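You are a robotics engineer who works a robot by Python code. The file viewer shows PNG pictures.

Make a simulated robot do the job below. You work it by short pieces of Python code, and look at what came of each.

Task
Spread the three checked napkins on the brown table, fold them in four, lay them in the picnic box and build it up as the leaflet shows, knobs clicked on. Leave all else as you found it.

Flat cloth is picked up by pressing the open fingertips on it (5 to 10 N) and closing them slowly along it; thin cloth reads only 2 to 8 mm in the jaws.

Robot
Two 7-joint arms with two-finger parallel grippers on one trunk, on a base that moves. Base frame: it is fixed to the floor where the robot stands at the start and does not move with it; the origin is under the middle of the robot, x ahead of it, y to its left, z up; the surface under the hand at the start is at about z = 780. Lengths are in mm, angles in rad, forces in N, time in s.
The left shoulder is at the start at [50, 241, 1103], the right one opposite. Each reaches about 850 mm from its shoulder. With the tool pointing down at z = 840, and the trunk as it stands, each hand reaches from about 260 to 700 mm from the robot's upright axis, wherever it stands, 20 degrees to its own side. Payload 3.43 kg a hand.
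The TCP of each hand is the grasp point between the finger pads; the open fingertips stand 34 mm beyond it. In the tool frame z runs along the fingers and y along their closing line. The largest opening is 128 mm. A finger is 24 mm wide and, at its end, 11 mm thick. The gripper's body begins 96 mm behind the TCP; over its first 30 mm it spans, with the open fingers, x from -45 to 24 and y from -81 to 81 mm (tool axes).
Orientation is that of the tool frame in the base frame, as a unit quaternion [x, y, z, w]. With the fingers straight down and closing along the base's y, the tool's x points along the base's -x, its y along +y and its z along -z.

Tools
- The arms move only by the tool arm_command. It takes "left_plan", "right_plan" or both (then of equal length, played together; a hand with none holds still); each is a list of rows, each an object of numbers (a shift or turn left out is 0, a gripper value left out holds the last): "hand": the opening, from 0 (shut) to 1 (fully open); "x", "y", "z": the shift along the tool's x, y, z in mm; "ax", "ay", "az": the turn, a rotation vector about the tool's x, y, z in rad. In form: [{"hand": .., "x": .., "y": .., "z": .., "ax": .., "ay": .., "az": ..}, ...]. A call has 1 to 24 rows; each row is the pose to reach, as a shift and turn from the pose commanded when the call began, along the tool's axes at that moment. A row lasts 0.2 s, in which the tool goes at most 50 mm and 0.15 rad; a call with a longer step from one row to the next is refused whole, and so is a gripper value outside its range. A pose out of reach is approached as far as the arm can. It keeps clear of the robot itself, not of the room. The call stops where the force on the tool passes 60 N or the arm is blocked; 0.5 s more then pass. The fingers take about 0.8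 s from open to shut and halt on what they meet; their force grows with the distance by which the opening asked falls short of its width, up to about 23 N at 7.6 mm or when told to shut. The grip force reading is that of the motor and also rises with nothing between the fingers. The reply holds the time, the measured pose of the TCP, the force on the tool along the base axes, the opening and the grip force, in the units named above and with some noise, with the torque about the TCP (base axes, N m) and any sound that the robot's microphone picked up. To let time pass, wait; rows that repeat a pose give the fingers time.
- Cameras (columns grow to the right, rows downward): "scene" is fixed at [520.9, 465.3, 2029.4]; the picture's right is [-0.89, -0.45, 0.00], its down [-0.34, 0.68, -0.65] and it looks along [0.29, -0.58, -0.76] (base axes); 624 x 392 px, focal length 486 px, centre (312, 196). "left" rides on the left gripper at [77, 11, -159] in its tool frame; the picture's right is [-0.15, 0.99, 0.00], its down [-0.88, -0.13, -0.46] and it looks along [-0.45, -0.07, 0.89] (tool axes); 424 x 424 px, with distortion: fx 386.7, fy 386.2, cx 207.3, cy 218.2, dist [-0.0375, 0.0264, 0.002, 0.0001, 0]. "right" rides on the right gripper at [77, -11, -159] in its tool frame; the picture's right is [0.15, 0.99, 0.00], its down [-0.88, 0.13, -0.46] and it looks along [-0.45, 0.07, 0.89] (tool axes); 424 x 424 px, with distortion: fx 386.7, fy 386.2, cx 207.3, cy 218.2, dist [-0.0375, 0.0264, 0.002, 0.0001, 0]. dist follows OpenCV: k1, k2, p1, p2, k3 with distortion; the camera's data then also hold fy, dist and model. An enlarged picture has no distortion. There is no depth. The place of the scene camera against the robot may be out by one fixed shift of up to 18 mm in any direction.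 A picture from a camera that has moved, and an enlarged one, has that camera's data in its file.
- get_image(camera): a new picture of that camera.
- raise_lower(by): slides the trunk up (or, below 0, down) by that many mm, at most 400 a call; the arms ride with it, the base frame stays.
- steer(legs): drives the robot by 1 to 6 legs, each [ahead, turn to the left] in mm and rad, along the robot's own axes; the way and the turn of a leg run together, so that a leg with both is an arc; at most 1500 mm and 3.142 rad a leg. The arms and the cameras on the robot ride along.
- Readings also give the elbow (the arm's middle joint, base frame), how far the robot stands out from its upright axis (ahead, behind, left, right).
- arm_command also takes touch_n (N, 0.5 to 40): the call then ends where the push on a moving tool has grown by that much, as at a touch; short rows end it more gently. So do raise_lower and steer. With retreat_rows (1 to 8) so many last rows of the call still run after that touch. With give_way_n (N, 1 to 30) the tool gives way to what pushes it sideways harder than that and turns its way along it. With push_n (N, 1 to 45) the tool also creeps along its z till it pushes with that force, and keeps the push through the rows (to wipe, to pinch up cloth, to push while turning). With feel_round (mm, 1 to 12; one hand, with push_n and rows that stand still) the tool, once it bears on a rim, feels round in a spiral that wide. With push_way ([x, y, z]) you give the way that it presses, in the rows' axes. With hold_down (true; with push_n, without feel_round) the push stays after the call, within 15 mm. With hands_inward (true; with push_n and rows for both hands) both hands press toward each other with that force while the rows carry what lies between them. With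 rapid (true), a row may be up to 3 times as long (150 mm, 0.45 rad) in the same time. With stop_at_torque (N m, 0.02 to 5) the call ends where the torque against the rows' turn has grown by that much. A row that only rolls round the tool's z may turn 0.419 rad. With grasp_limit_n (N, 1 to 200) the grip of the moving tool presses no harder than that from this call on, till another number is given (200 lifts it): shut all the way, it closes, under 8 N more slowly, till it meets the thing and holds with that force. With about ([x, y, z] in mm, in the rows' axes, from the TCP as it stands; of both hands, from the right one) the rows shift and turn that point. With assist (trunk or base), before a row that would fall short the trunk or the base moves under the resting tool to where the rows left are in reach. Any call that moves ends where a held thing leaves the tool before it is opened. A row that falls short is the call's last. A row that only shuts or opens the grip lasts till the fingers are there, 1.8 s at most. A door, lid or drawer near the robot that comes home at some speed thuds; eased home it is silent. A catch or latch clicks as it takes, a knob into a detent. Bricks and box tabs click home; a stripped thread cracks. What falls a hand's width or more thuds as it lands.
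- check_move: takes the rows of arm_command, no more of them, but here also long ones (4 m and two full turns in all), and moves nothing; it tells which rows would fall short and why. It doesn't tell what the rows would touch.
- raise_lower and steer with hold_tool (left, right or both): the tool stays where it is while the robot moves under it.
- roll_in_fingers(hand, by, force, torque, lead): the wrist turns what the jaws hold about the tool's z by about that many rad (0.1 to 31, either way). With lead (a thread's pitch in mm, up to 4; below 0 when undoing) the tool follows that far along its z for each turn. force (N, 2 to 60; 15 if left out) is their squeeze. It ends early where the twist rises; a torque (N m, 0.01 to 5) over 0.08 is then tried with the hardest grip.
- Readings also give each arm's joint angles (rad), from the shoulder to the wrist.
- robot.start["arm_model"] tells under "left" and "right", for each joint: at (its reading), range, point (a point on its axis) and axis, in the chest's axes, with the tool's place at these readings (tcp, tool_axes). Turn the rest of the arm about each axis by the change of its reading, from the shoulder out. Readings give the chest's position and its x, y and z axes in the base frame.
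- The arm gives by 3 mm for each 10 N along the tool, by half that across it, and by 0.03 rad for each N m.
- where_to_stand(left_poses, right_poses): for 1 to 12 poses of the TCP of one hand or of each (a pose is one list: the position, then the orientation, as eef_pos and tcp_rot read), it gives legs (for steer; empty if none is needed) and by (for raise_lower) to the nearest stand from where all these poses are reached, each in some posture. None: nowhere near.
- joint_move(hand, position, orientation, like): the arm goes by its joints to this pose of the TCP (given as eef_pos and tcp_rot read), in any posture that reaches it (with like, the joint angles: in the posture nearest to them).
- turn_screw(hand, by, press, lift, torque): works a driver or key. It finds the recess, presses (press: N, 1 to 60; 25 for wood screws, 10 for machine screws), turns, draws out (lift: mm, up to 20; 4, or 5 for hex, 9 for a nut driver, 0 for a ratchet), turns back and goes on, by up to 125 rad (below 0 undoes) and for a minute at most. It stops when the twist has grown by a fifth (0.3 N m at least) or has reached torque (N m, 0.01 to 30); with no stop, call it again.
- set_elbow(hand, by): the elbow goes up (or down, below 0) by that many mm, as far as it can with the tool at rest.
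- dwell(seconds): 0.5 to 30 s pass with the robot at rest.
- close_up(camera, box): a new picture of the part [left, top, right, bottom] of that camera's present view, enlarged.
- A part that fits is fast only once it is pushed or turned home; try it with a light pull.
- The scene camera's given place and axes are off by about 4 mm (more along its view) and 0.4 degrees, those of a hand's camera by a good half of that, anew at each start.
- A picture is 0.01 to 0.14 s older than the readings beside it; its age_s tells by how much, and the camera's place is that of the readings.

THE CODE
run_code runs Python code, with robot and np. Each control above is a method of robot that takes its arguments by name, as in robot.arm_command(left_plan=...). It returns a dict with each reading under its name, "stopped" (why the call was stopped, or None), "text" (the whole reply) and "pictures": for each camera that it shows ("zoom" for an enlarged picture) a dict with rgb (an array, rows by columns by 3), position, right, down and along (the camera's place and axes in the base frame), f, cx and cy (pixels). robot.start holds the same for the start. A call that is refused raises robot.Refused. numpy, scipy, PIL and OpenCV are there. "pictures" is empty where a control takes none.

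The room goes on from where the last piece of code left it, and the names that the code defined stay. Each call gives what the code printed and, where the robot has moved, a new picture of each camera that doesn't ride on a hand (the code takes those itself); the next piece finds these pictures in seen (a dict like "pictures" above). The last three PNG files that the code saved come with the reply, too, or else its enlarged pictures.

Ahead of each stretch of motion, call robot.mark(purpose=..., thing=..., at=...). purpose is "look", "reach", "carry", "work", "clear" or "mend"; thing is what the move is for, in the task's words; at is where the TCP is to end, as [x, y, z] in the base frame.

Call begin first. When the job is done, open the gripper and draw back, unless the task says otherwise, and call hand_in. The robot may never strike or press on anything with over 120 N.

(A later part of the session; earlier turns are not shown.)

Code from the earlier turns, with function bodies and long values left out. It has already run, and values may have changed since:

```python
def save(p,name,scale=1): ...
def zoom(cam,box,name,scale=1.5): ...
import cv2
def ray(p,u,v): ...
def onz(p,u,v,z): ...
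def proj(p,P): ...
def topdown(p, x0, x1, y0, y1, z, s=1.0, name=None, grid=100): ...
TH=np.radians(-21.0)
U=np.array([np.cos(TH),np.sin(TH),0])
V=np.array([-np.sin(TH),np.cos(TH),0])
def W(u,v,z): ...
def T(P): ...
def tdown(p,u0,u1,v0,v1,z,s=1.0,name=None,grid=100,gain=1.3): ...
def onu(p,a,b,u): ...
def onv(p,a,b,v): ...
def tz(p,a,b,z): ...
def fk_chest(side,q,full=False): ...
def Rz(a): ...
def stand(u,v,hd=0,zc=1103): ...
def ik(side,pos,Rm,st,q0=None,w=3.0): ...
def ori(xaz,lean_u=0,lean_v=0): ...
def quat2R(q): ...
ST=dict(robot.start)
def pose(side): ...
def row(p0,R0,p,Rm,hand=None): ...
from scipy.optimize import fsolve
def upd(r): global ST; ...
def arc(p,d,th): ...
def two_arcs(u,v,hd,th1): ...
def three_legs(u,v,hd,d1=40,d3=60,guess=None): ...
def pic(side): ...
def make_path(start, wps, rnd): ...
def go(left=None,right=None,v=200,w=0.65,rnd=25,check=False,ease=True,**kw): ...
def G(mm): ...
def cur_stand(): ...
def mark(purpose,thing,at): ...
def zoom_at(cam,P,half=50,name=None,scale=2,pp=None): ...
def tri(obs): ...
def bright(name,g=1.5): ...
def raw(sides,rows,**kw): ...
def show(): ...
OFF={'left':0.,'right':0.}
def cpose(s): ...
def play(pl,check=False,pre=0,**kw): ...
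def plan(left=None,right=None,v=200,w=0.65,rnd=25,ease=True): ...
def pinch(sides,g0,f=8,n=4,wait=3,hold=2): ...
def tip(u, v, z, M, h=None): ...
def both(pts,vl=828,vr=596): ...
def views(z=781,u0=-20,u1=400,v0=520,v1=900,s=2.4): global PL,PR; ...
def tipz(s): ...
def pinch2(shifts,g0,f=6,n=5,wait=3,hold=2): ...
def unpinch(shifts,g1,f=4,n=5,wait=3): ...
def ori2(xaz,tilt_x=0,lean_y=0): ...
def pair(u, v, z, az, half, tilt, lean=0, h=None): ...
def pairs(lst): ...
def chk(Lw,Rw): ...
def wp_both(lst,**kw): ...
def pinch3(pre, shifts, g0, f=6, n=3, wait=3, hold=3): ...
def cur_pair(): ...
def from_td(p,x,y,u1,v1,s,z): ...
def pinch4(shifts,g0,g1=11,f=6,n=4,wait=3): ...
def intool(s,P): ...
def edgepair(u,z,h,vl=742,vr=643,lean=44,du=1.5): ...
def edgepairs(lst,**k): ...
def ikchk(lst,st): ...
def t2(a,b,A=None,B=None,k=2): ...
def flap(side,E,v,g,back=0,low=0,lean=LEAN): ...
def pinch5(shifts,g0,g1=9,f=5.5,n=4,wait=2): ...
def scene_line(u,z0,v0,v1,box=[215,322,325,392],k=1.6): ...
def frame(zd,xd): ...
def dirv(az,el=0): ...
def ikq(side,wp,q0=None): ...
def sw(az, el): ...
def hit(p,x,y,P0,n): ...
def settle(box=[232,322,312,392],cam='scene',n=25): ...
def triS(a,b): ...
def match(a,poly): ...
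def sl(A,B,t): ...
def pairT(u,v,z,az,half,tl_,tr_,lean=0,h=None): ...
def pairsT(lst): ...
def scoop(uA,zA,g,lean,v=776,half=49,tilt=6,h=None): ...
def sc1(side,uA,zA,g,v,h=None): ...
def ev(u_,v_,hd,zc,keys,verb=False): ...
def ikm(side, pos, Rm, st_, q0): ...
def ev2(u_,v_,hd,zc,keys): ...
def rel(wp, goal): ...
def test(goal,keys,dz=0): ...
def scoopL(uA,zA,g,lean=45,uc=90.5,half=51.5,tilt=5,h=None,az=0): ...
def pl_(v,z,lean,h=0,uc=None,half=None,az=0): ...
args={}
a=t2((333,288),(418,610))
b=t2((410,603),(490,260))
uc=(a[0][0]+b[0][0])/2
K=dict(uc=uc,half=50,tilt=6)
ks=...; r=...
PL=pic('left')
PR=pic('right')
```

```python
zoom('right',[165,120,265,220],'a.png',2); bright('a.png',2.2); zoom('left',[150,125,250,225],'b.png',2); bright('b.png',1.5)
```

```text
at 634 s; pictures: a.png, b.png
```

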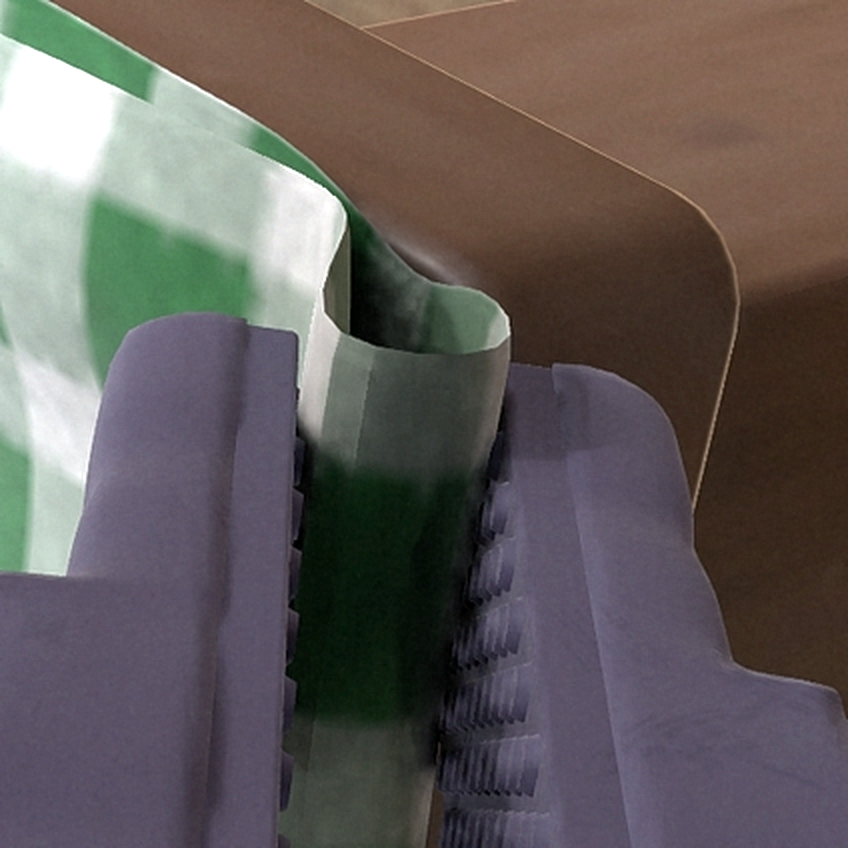

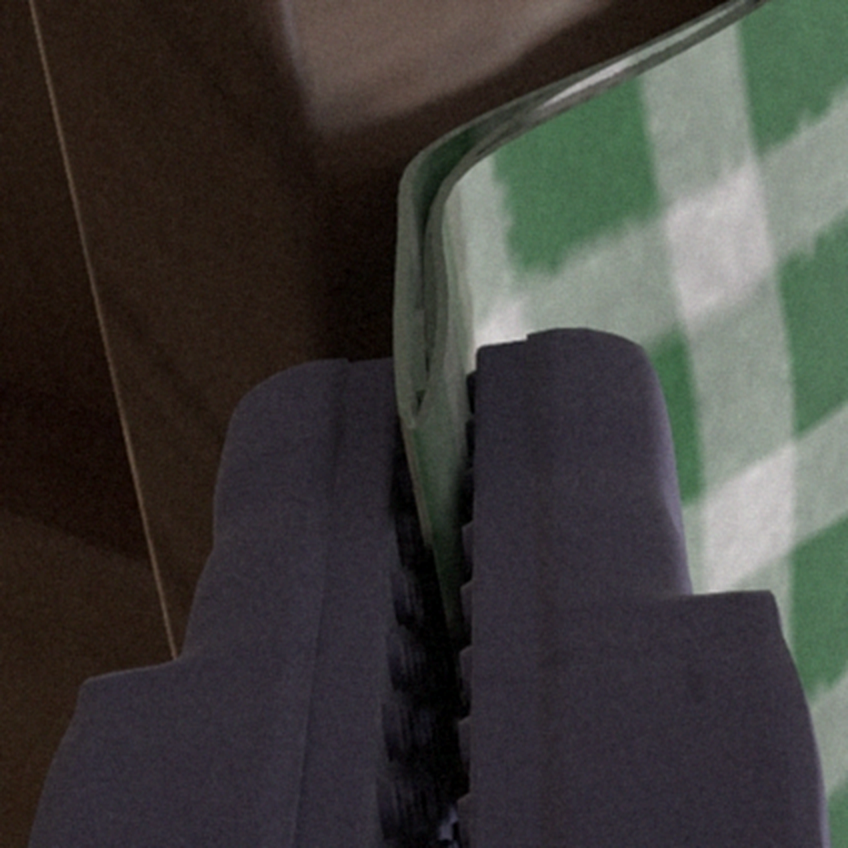

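```python
mark('carry','green napkin',pairT(uc,850,975,0,50,6,6,20,0)[0][0])
ks=[(uc,872,815,0,50,6,6,43,0),(uc,860,880,0,50,6,6,32,0),(uc,845,955,0,50,6,6,21,0)]
print(chk(*pairsT(ks)))
r=go(*pairsT(ks),v=110,rnd=10); show()
PL=pic('left'); PR=pic('right'); save(PL,'a.png',2); save(PR,'b.png',2)
zoom_at('scene',W(356,460,800),55,'c.png',2)
```

```text
every row is in reach
left T [121.9 855.4 984.7] x [ 0.99 -0.04 -0.1 ] z [-0.11 -0.34 -0.93] gap 3.2 grip 23.0 F [-2.6  0.6  0.1] q [ 1.5   0.68 -1.45  2.08  1.29 -1.41 -0.47]
right T [ 15.3 857.  986.8] x [-0.99 -0.04 -0.1 ] z [ 0.11 -0.36 -0.93] gap 11.0 grip 22.9 F [-2.3  0.5 -1.8] q [ 1.62  0.32 -1.57  2.04  1.24 -1.62  0.42]
robot [ -89. 1256.] hd -73.1 chest z 1192.6 t 636.2 stopped None
at 637 s; pictures: scene, a.png, b.png, c.png
```

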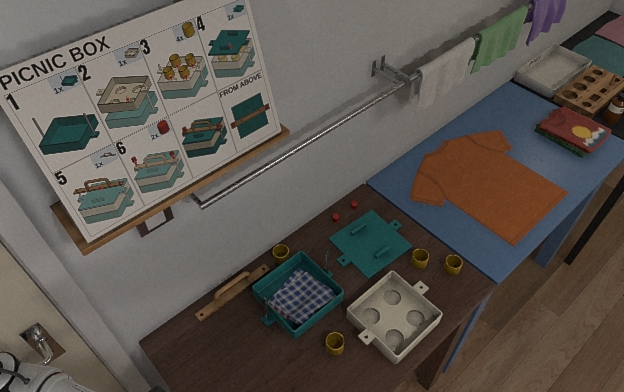

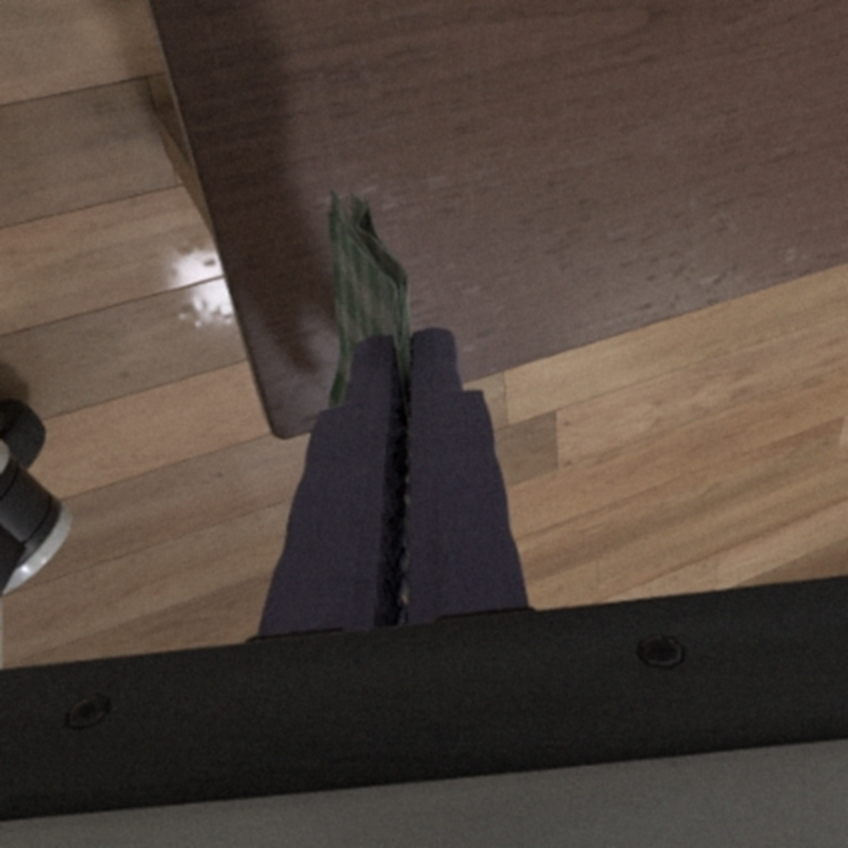

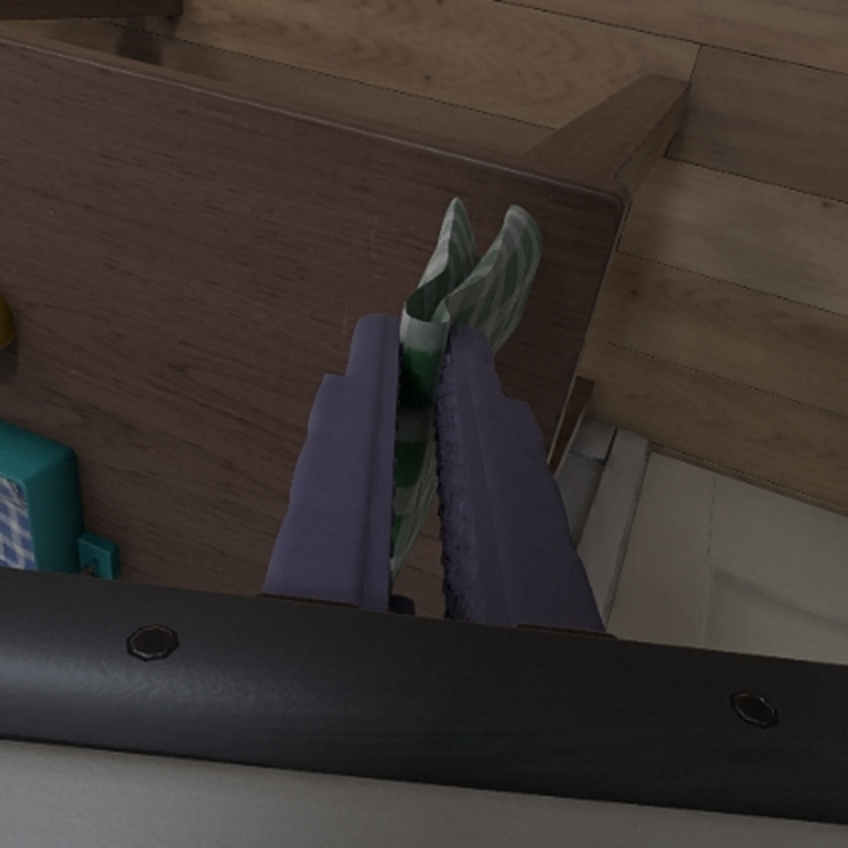

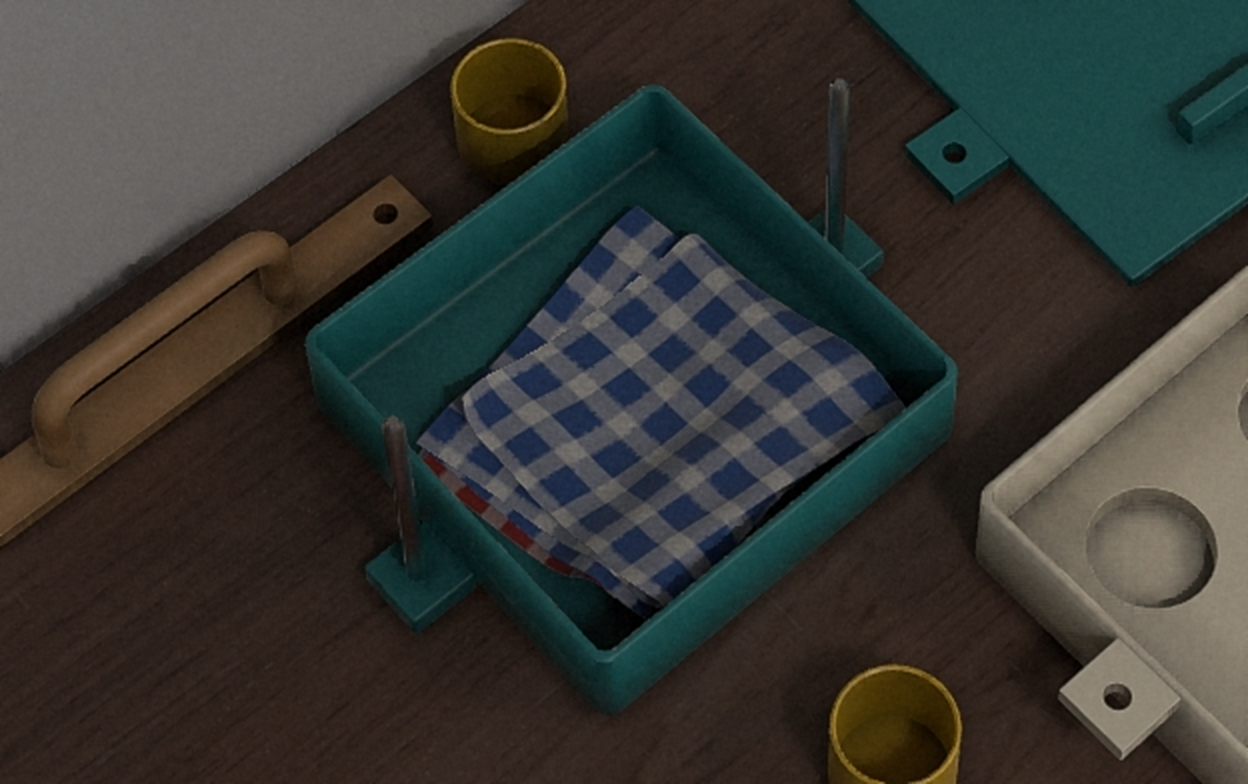

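```python
print(cur_pair())
for x,y in [(457,200),(517,207)]: print('R',tz(PR,x/2,y/2,828).round(1),tz(PR,x/2,y/2,836).round(1))
for x,y in [(334,192),(355,198),(366,203)]: print('L',tz(PL,x/2,y/2,828).round(1),tz(PL,x/2,y/2,836).round(1))
SB=(-236,478,-3)
def bx(u,z,l,h=0,v=460): return (u,v,z,90,50,6,6,l,h)
carry=bx(190,1005,20,v=458)
lay=[bx(370,995,26),bx(456,980,31),bx(454,940,31),bx(402,908,28),bx(350,864,24),bx(322,832,20),bx(307,818,20)]
print(test(SB,[carry]+lay))
# drive
p=tuple(ST['robot x, y, heading']); g=W(SB[0],SB[1],0); hg=TH+np.radians(SB[2])
a1=TH+np.radians(-126)-p[2]; a1=(a1+np.pi)%(2*np.pi)-np.pi
def legsf(s): return [[40.,a1],[s[0],0.],[260.,np.radians(36)],[s[1],0.],[120.,np.radians(87)]]
def endp(s):
    q=p
    for l in legsf(s): q=arc(q,*l)
    return q
s=fsolve(lambda s:np.array(endp(s)[:2])-g[:2],[250,270]); legs=[[float(a),float(b)] for a,b in legsf(s)]; print(legs)
q=p
for l in legs:
    for k in range(4):
        q=arc(q,l[0]/4,l[1]/4); t_=T(np.array([q[0],q[1],0])); print(t_[:2].round(),round(np.degrees(q[2]-TH)),round(np.hypot(30-t_[0],max(0,t_[1]-852,802-t_[1]))),end=' | ')
    print()
```

```text
(array([ 68.67, 844.32, 954.1 ]), np.float64(-0.6919762570136048), np.float64(49.70444409038582))
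R [  9.7 810.7 828. ] [  7.4 813.  836. ]
R [  6.3 835.6 828. ] [  4.  837.3 836. ]
L [135.  827.4 828. ] [137.1 829.2 836. ]
L [130.6 819.4 828. ] [132.9 821.5 836. ]
L [127.6 815.3 828. ] [129.9 817.5 836. ]
every row is in reach
[[40.0, -0.922634000431664], [232.2700740091719, 0.0], [260.0, 0.6283185307179586], [229.62128210878083, 0.0], [120.0, 1.5184364492350666]]
[ -87. 1246.] -86 411 | [ -88. 1236.] -100 402 | [ -90. 1226.] -113 393 | [ -95. 1218.] -126 387 | 
[-129. 1171.] -126 356 | [-164. 1124.] -126 334 | [-198. 1077.] -126 320 | [-232. 1030.] -126 317 | 
[-266.  974.] -117 320 | [-291.  914.] -108 327 | [-306.  851.] -99 336 | [-311.  787.] -90 341 | 
[-311.  729.] -90 349 | [-311.  672.] -90 365 | [-311.  614.] -90 389 | [-311.  557.] -90 420 | 
[-305.  528.] -68 433 | [-289.  503.] -46 438 | [-265.  485.] -25 433 | [-236.  478.] -3 419 |
at 638 s; pictures: scene
```

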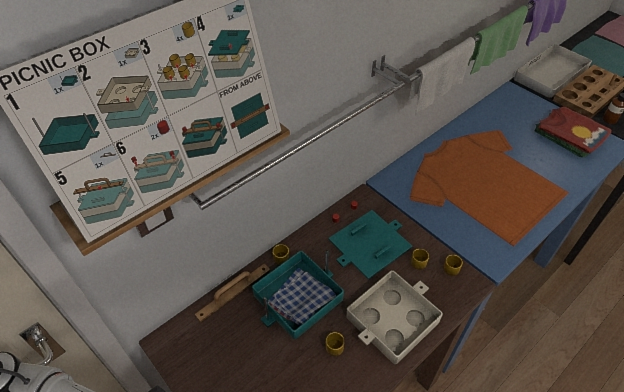

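```python
mark('carry','green napkin',pairT(*carry)[0][0])
a,b=pairT(*carry); Lw=[rel(a,SB)]; Rw=[rel(b,SB)]
print(T(Lw[0][0]),T(Rw[0][0]),chk(Lw,Rw))
r=go(Lw,Rw,v=160,w=0.45)
r=upd(robot.steer(legs=legs)); print(r['stopped']); show()
PL=pic('left'); PR=pic('right'); save(PL,'a.png',2); save(PR,'b.png',2)
```

```text
[  83.45  877.36 1036.77] [ -17.29  840.97 1036.77] every row is in reach
None
left T [ 208.7  536.5 1036.5] x [-0.04  0.99 -0.09] z [ 0.35 -0.08 -0.93] gap 3.2 grip 23.1 F [ 0.5 -1.6 -0.1] q [ 1.62  0.48 -1.39  2.11  1.35 -1.66  0.07]
right T [ 215.3  429.5 1036.4] x [ 0.11 -0.99 -0.1 ] z [ 0.33  0.13 -0.93] gap 10.6 grip 23.6 F [-1.  -0.1 -2.1] q [ 1.68  0.54 -1.46  2.11  1.4  -1.54 -0.07]
robot [-200.  479.] hd 0.8 chest z 1192.6 t 650.9 stopped None
at 651 s; pictures: scene, a.png, b.png
```

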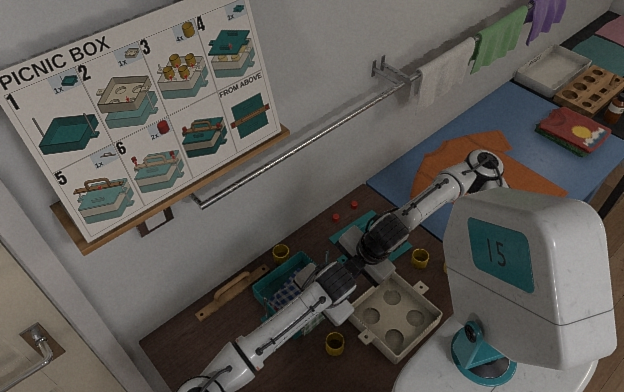

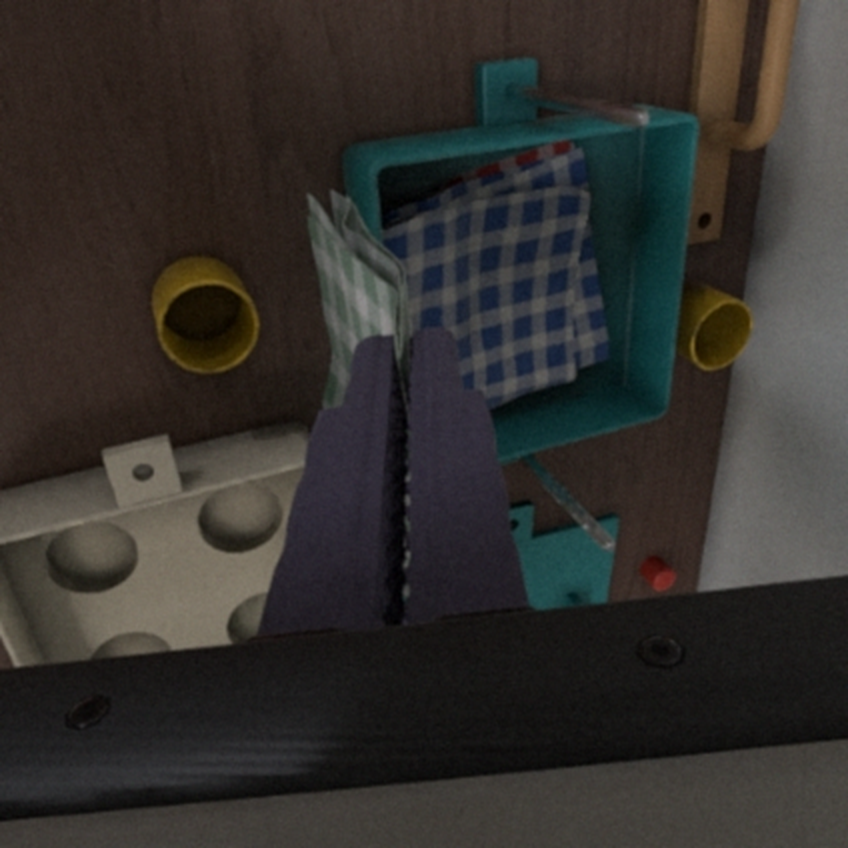

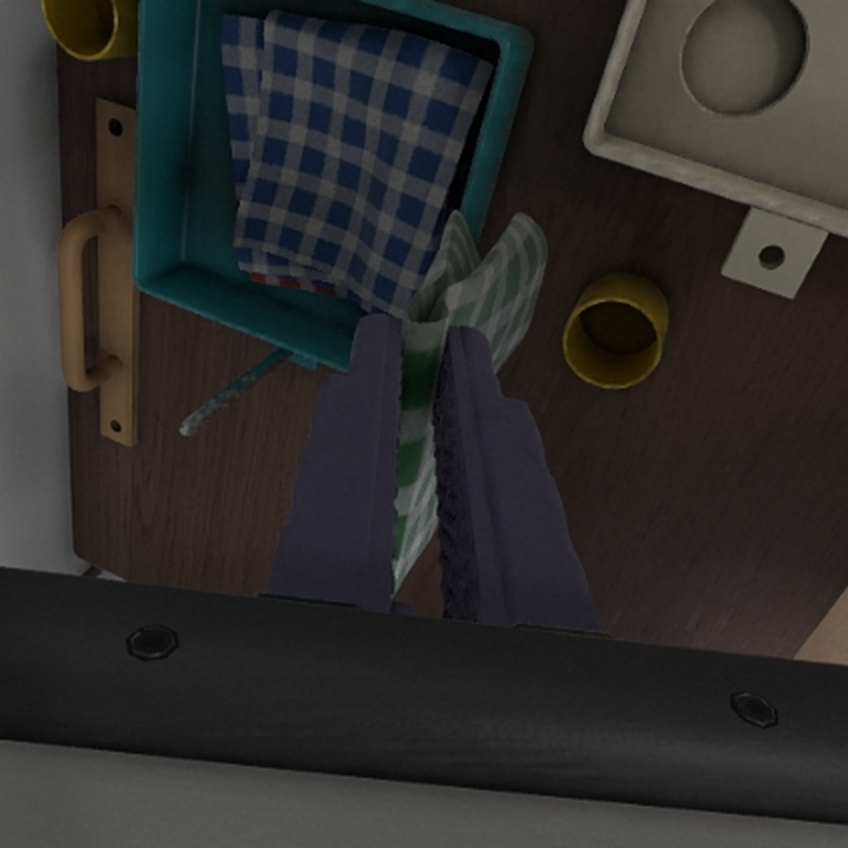

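```python
PLa,PRa=PL,PR
print('rod L top',t2((643,117),(186,430)))
print('tray hole L',t2((144,470),(772,256)))
print('cup A rim centre',t2((208,328),(613,346)))
print('handle hole',t2((705,220),(116,126)))
for x,y in [(347,150),(697,116),(668,412)]: print('rim L',tz(PL,x/2,y/2,827).round(1))
for x,y in [(532,35),(136,288)]: print('rim R',tz(PR,x/2,y/2,827).round(1))
print('blue far corners',t2((577,378),(268,14)),t2((608,358),(222,15)),t2((588,190),(237,245)))
print(ST['stands out'])
lay=[bx(370,998,25),bx(444,980,29),bx(443,948,29),bx(400,912,28),bx(350,868,24),bx(322,835,20),bx(306,819,20)]
print(chk(*pairsT(lay)))
```

```text
rod L top (array([356.79, 568.84, 908.51]), [0.2, 0.2])
tray hole L (array([131.44, 421.01, 828.76]), [0.7, 0.7])
cup A rim centre (array([178.46, 486.03, 824.42]), [0.3, 0.3])
handle hole (array([495.06, 475.54, 787.62]), [0.2, 0.2])
rim L [256.5 557.4 827. ]
rim L [448.6 548.3 827. ]
rim L [449.6 367.1 827. ]
rim R [256.5 366.  827. ]
rim R [449.4 552.2 827. ]
blue far corners (array([397.34, 391.67, 797.89]), [1.1, 1.1]) (array([423.61, 398.49, 794.99]), [0.3, 0.3]) (array([396.65, 513.16, 806.08]), [0.0, 0.0])
[450.0, 280.0, 430.0, 440.0]
every row is in reach
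at 652 s; pictures: scene
```

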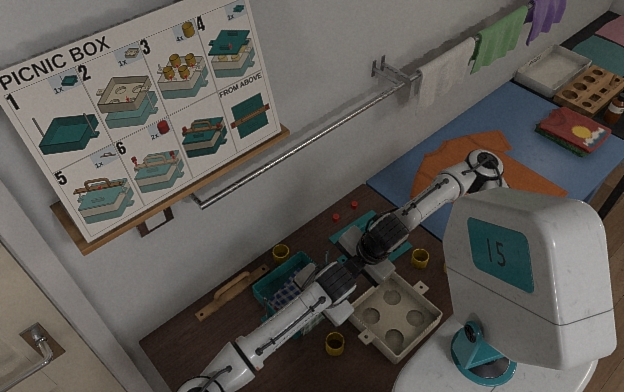

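```python
mark('carry','green napkin',pairT(*lay[-1])[0][0])
r=go(*pairsT(lay[:5]),v=[170,130,70,90,90],rnd=12); show()
PL=pic('left'); PR=pic('right'); save(PL,'a.png',2); save(PR,'b.png',2)
```

```text
left T [336.3 513.8 898.7] x [ 0.04  0.99 -0.1 ] z [ 0.4  -0.1  -0.91] gap 3.2 grip 23.3 F [-1.8 -3.4  1.1] q [ 1.38  0.36 -1.58  1.64  1.01 -1.29 -0.26]
right T [336.6 406.3 898.8] x [ 0.04 -0.99 -0.1 ] z [ 0.4   0.11 -0.91] gap 10.3 grip 23.3 F [-0.3 -0.3 -0.7] q [ 1.42  0.52 -1.63  1.74  1.04 -1.23 -0.27]
robot [-200.  479.] hd 0.9 chest z 1193.3 t 656.4 stopped None
at 656 s; pictures: scene, a.png, b.png
```

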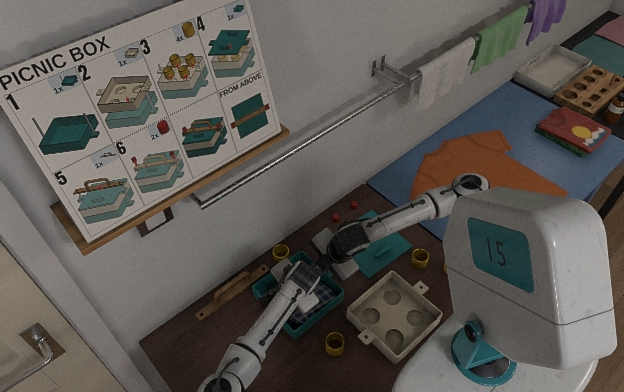

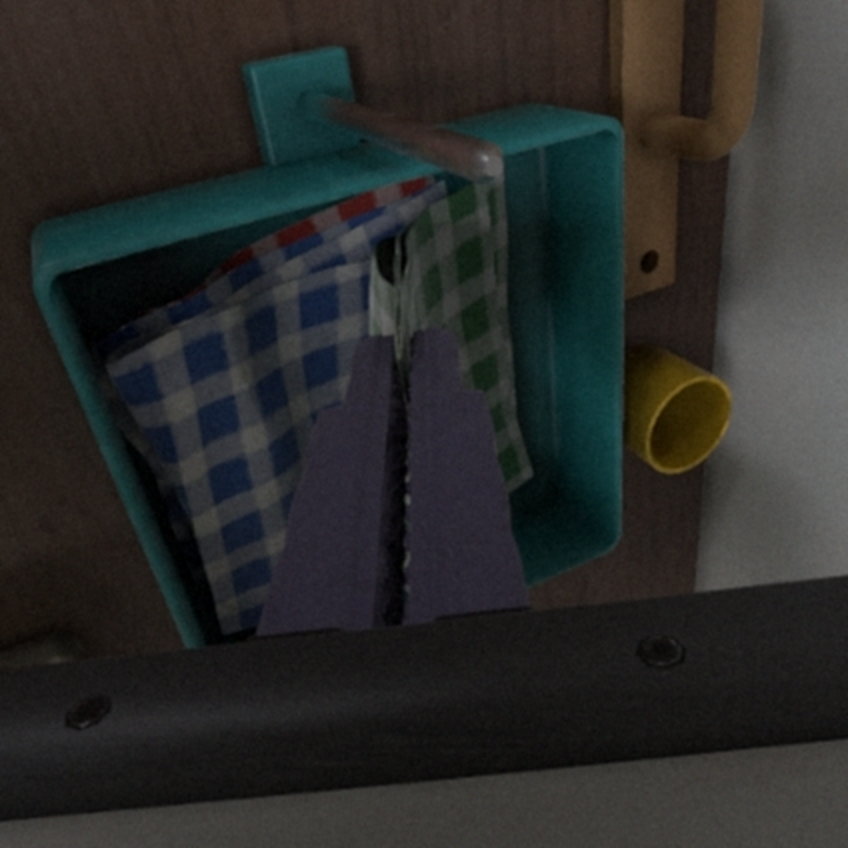

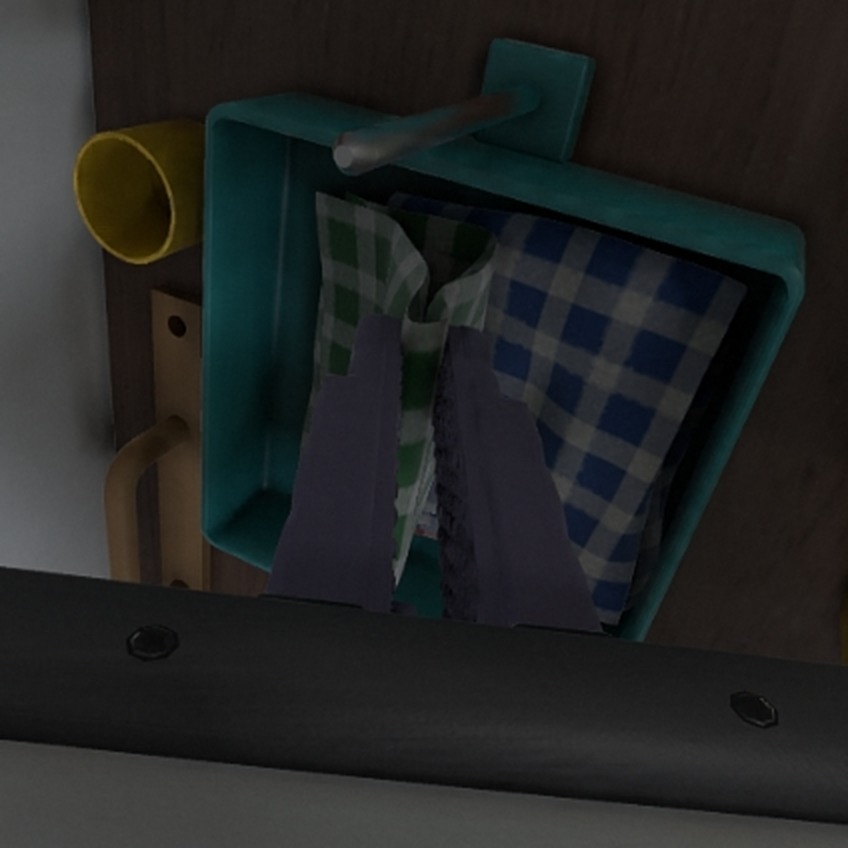

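```python
print('far right corner',t2((533,478),(316,192)))
r=go(*pairsT([bx(322,837,21),bx(303,820,21)]),v=80,rnd=10); show()
PL=pic('left'); PR=pic('right'); save(PL,'a.png',2); save(PR,'b.png',2); bright('a.png',1.5); bright('b.png',1.9)
```

```text
far right corner (array([424.07, 395.95, 796.54]), [0.2, 0.2])
left T [291.3 513.6 851.5] x [ 0.04  0.99 -0.1 ] z [ 0.36 -0.11 -0.93] gap 3.2 grip 22.8 F [ 1.9 -3.6  1. ] q [ 1.29  0.39 -1.63  1.74  0.94 -1.28 -0.16]
right T [291.  406.4 851.7] x [ 0.03 -0.99 -0.1 ] z [ 0.35  0.1  -0.93] gap 10.3 grip 23.4 F [ 0.3 -0.8 -0.5] q [ 1.33  0.55 -1.68  1.83  0.96 -1.23 -0.16]
robot [-200.  479.] hd 0.9 chest z 1193.3 t 658.2 stopped None
at 658 s; pictures: scene, a.png, b.png
```

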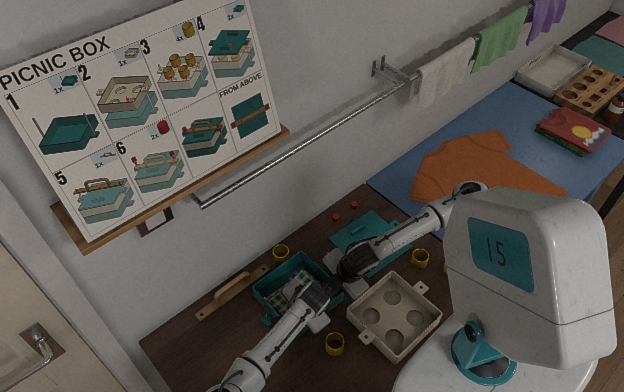

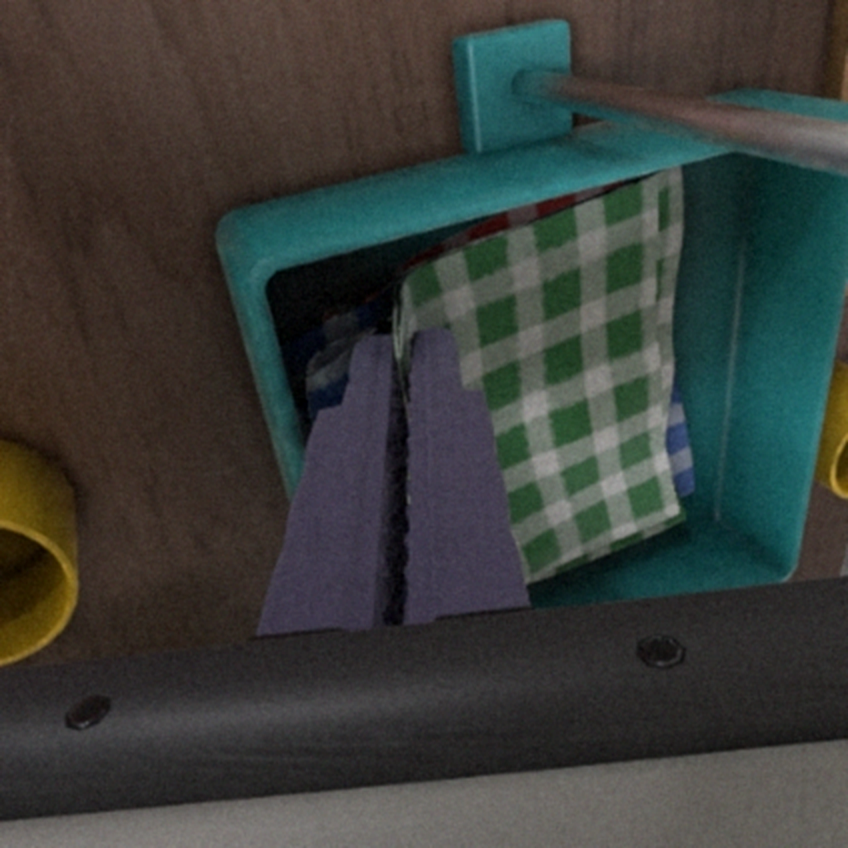

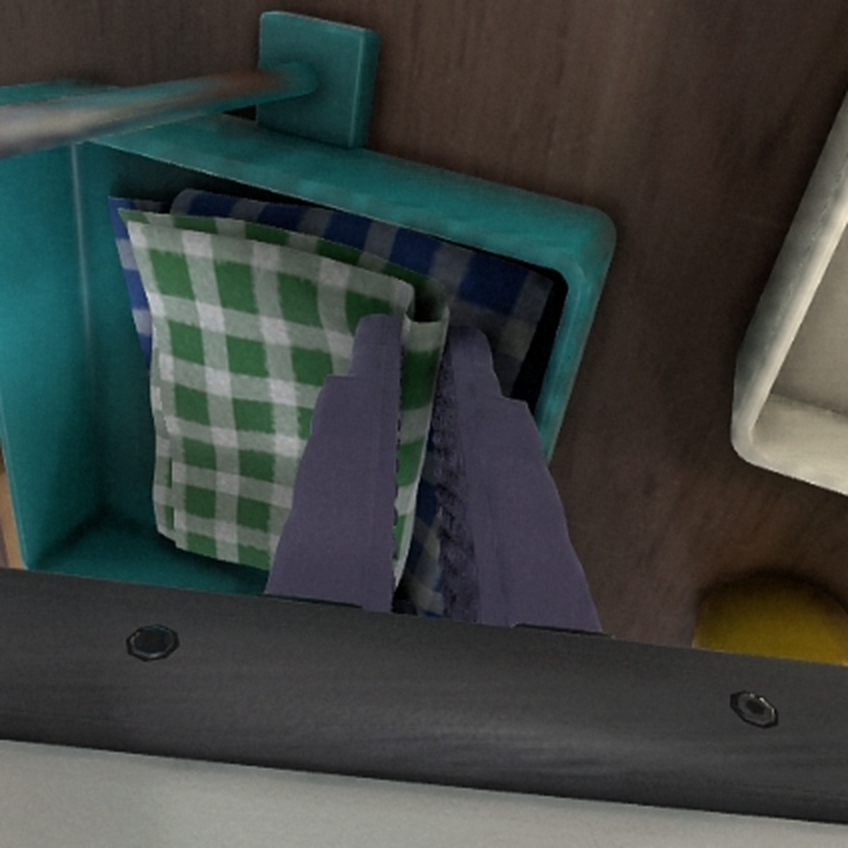

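```python
mark('clear','green napkin',pairT(*bx(320,930,10))[0][0])
ks=[bx(303,822,21,G(22)),bx(295,845,20,G(25)),bx(294,875,16,G(30)),bx(305,930,8,G(34))]
r=go(*pairsT(ks),v=[20,50,80,120],rnd=6,pre=1); show()
PL=pic('left'); PR=pic('right'); save(PL,'a.png',2); save(PR,'b.png',2); bright('a.png',1.5); bright('b.png',1.9)
```

```text
left T [300.1 512.8 963.5] x [ 0.02  0.99 -0.1 ] z [ 0.14 -0.1  -0.98] gap 35.2 grip 0.2 F [-0.2 -1.2  0.7] q [ 1.49  0.34 -1.45  1.56  1.4  -1.51 -0.38]
right T [299.8 407.4 963.3] x [ 0.02 -0.99 -0.1 ] z [ 0.14  0.11 -0.98] gap 33.0 grip 0.0 F [-0.9 -0.5  0. ] q [ 1.53  0.5  -1.51  1.66  1.45 -1.47 -0.4 ]
robot [-200.  479.] hd 0.9 chest z 1192.4 t 661.4 stopped None
at 661 s; pictures: scene, a.png, b.png
```

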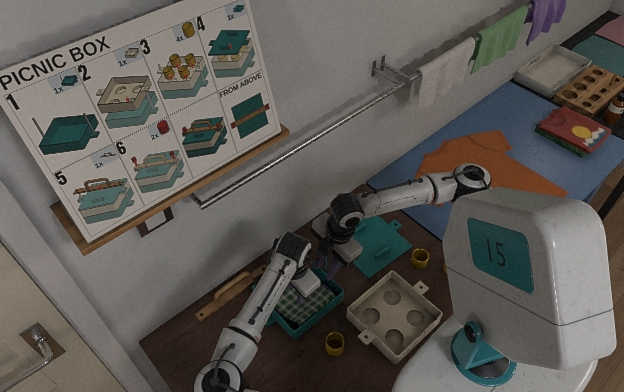

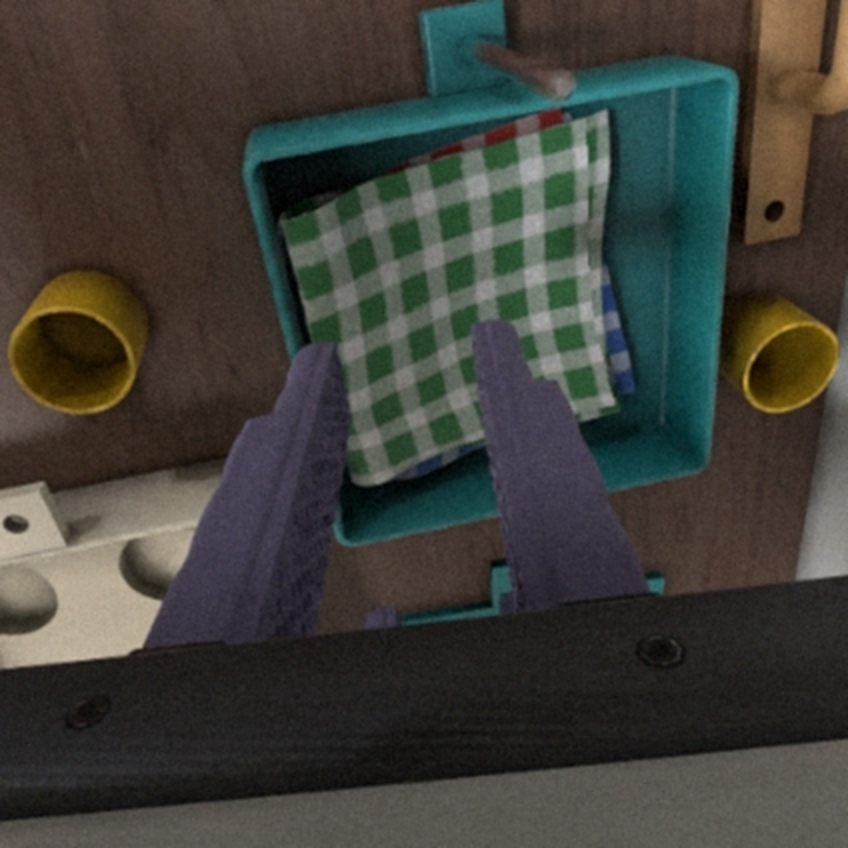

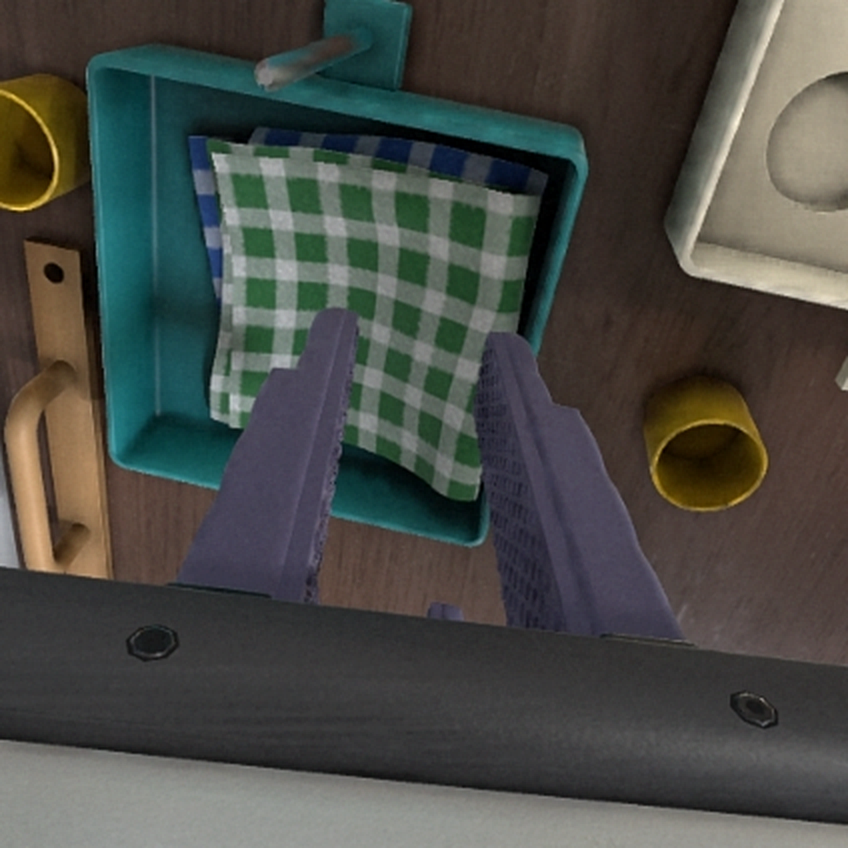

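```python
PLb,PRb=PL,PR
print('near-left',t2((285,222),(470,497)),'near-right',t2((362,485),(536,199)))
print('far-left',t2((608,110),(211,418)),'far-right',t2((612,405),(214,155)))
# dense height by plane sweep
def sweep(A,B,u0,u1,v0,v1,zs,s=1.0,win=15):
    best=None; sc=[]
    for z_ in zs:
        a=np.asarray(tdown(A,u0,u1,v0,v1,z_,s,None,0,1.0)).astype(np.float32).mean(2); b=np.asarray(tdown(B,u0,u1,v0,v1,z_,s,None,0,1.0)).astype(np.float32).mean(2)
        bl=lambda x:cv2.blur(x,(win,win)); ma,mb=bl(a),bl(b)
        sc.append((bl(a*b)-ma*mb)/np.sqrt(np.maximum(bl(a*a)-ma*ma,1)*np.maximum(bl(b*b)-mb*mb,1)))
    sc=np.array(sc); return np.array(zs)[sc.argmax(0)],sc.max(0)
Hh,Cc=sweep(PL,PR,270,420,390,540,np.arange(795,842,1.0),1.0,21)
for i in range(5,150,14): print(420-i,' '.join(('%4d'%Hh[i,j] if Cc[i,j]>0.8 else '   .') for j in range(5,150,12)))
z_=zoom('scene',[0,0,300,260],'c.png',2)
```

```text
near-left (array([275.59, 524.66, 827.57]), [1.0, 1.0]) near-right (array([278.98, 390.83, 813.67]), [0.9, 0.9])
far-left (array([411.85, 535.05, 794.26]), [0.6, 0.6]) far-right (array([407.63, 400.23, 805.57]), [0.8, 0.8])
415    .    .    .    .    .    .    .    .    .    .    .    .    .
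401    .    .    .    .    .    .    .  817    .    .    .    .  803
387    .    .    .    .  796  796  820  820  820  797    .    .    .
373    .    .    .    .    .    .  819  819  795    .    .    .    .
359    .    .    .    .    .    .  838  838    .    .    .    .    .
345    .    .    .    .    .    .    .    .    .    .    .    .    .
331  801  801    .    .    .    .    .    .    .  802    .    .    .
317    .    .    .    .    .    .    .    .  828    .    .    .    .
303    .    .    .    .    .    .    .    .    .    .    .    .    .
289    .  827    .    .    .    .    .    .    .  839  817  815    .
275    .  828    .    .    .    .    .    .    .    .    .  815  814
at 661 s; pictures: c.png
```

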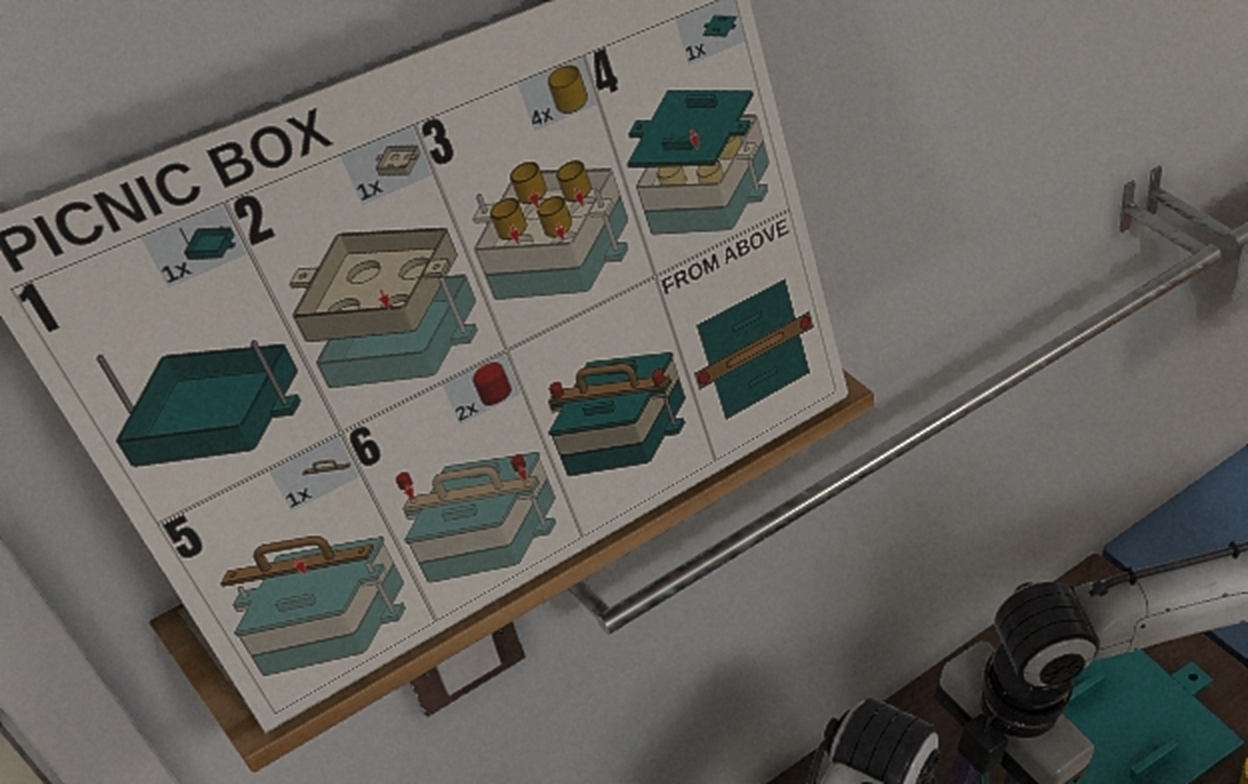

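```python
ZT=zoom_at('scene',W(131,312,810),55,'a.png',2)
tdown(ZT,10,250,170,450,828.8,3.5,'b.png',50)
tdown(PRa,10,250,300,450,828.8,4,'c.png',50,1.8)
```

```text
at 661 s; pictures: a.png, b.png, c.png
```

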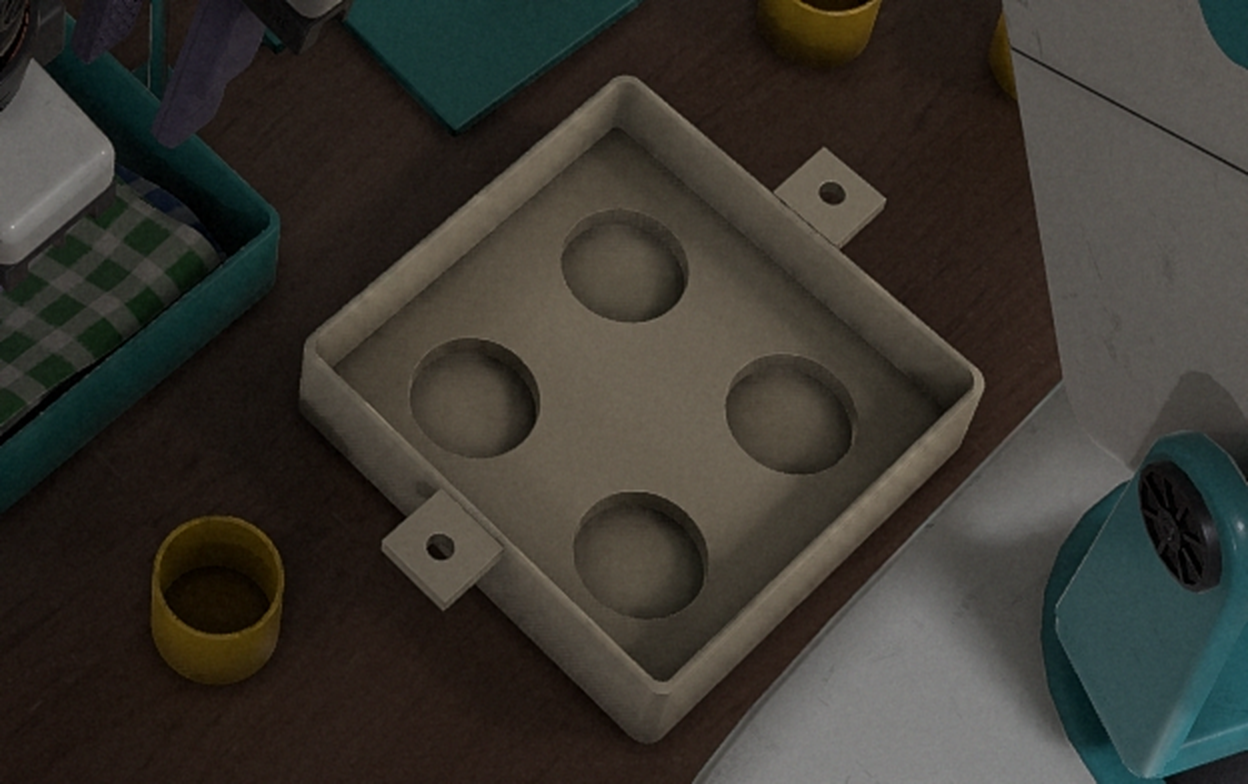

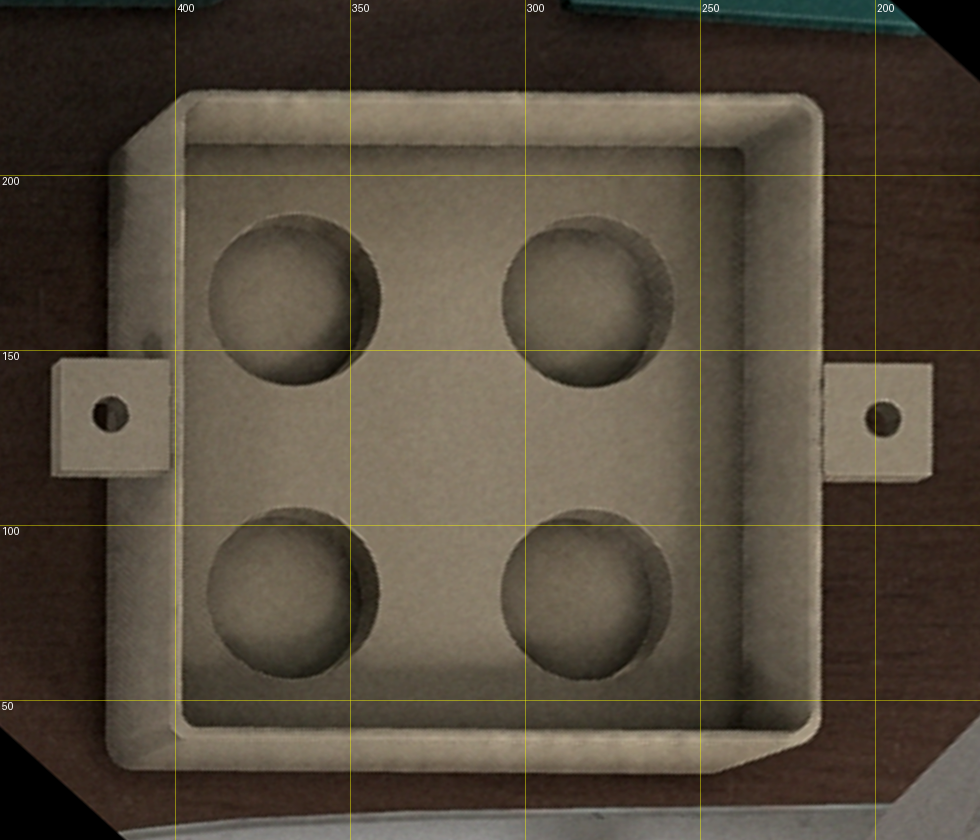

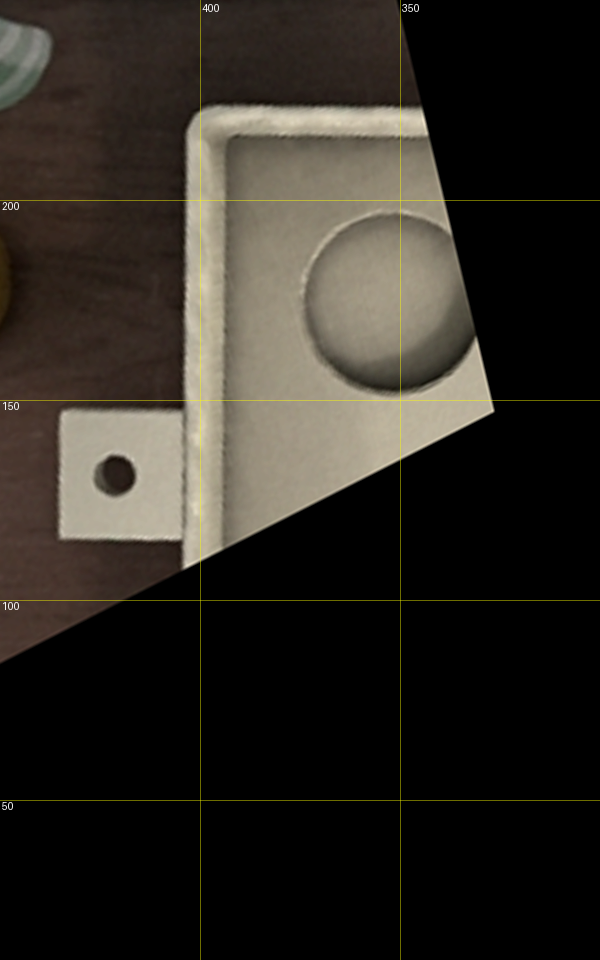

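```python
print('rod R',tri([(PLa,611/2,546/2),(PRb,263/2,76/2)]),tz(PRb,263/2,76/2,908.5))
print('rod L',tri([(PLb,562/2,84/2),(PRa,186/2,430/2)]),tz(PLb,562/2,84/2,908.5))
def tg(uc,vc,z,yaw=0,h=None,du=48,dv=91):
    a=np.radians(yaw); eu=np.array([np.cos(a),np.sin(a)]); evv=np.array([-np.sin(a),np.cos(a)]); c=np.array([uc,vc])
    l=c+du*eu+dv*evv; r_=c-du*eu-dv*evv
    return tip(l[0],l[1],z,ori(180+yaw),h),tip(r_[0],r_[1],z,ori(yaw),h)
def tgs(lst):
    ps=[tg(*a) for a in lst]; return [p[0] for p in ps],[p[1] for p in ps]
midL=tip(265,480,930,ori(115),G(34)); midR=tip(205,300,925,ori(-55),G(34))
Lw,Rw=tgs([(130.6,310.7,865,-0.35,G(30)),(130.6,310.7,803,-0.35),(130.6,310.7,900,-0.35),(356,459,945,-0.35),(356,459,850,-0.35)])
print(chk([midL]+Lw,[midR]+Rw))
```

```text
rod R (array([356.36, 349.57, 907.57]), [0.3, 0.3]) [356.4  349.53 908.5 ]
rod L (array([356.29, 568.72, 908.76]), [0.5, 0.5]) [355.88 568.84 908.5 ]
every row is in reach
at 661 s; pictures: scene
```

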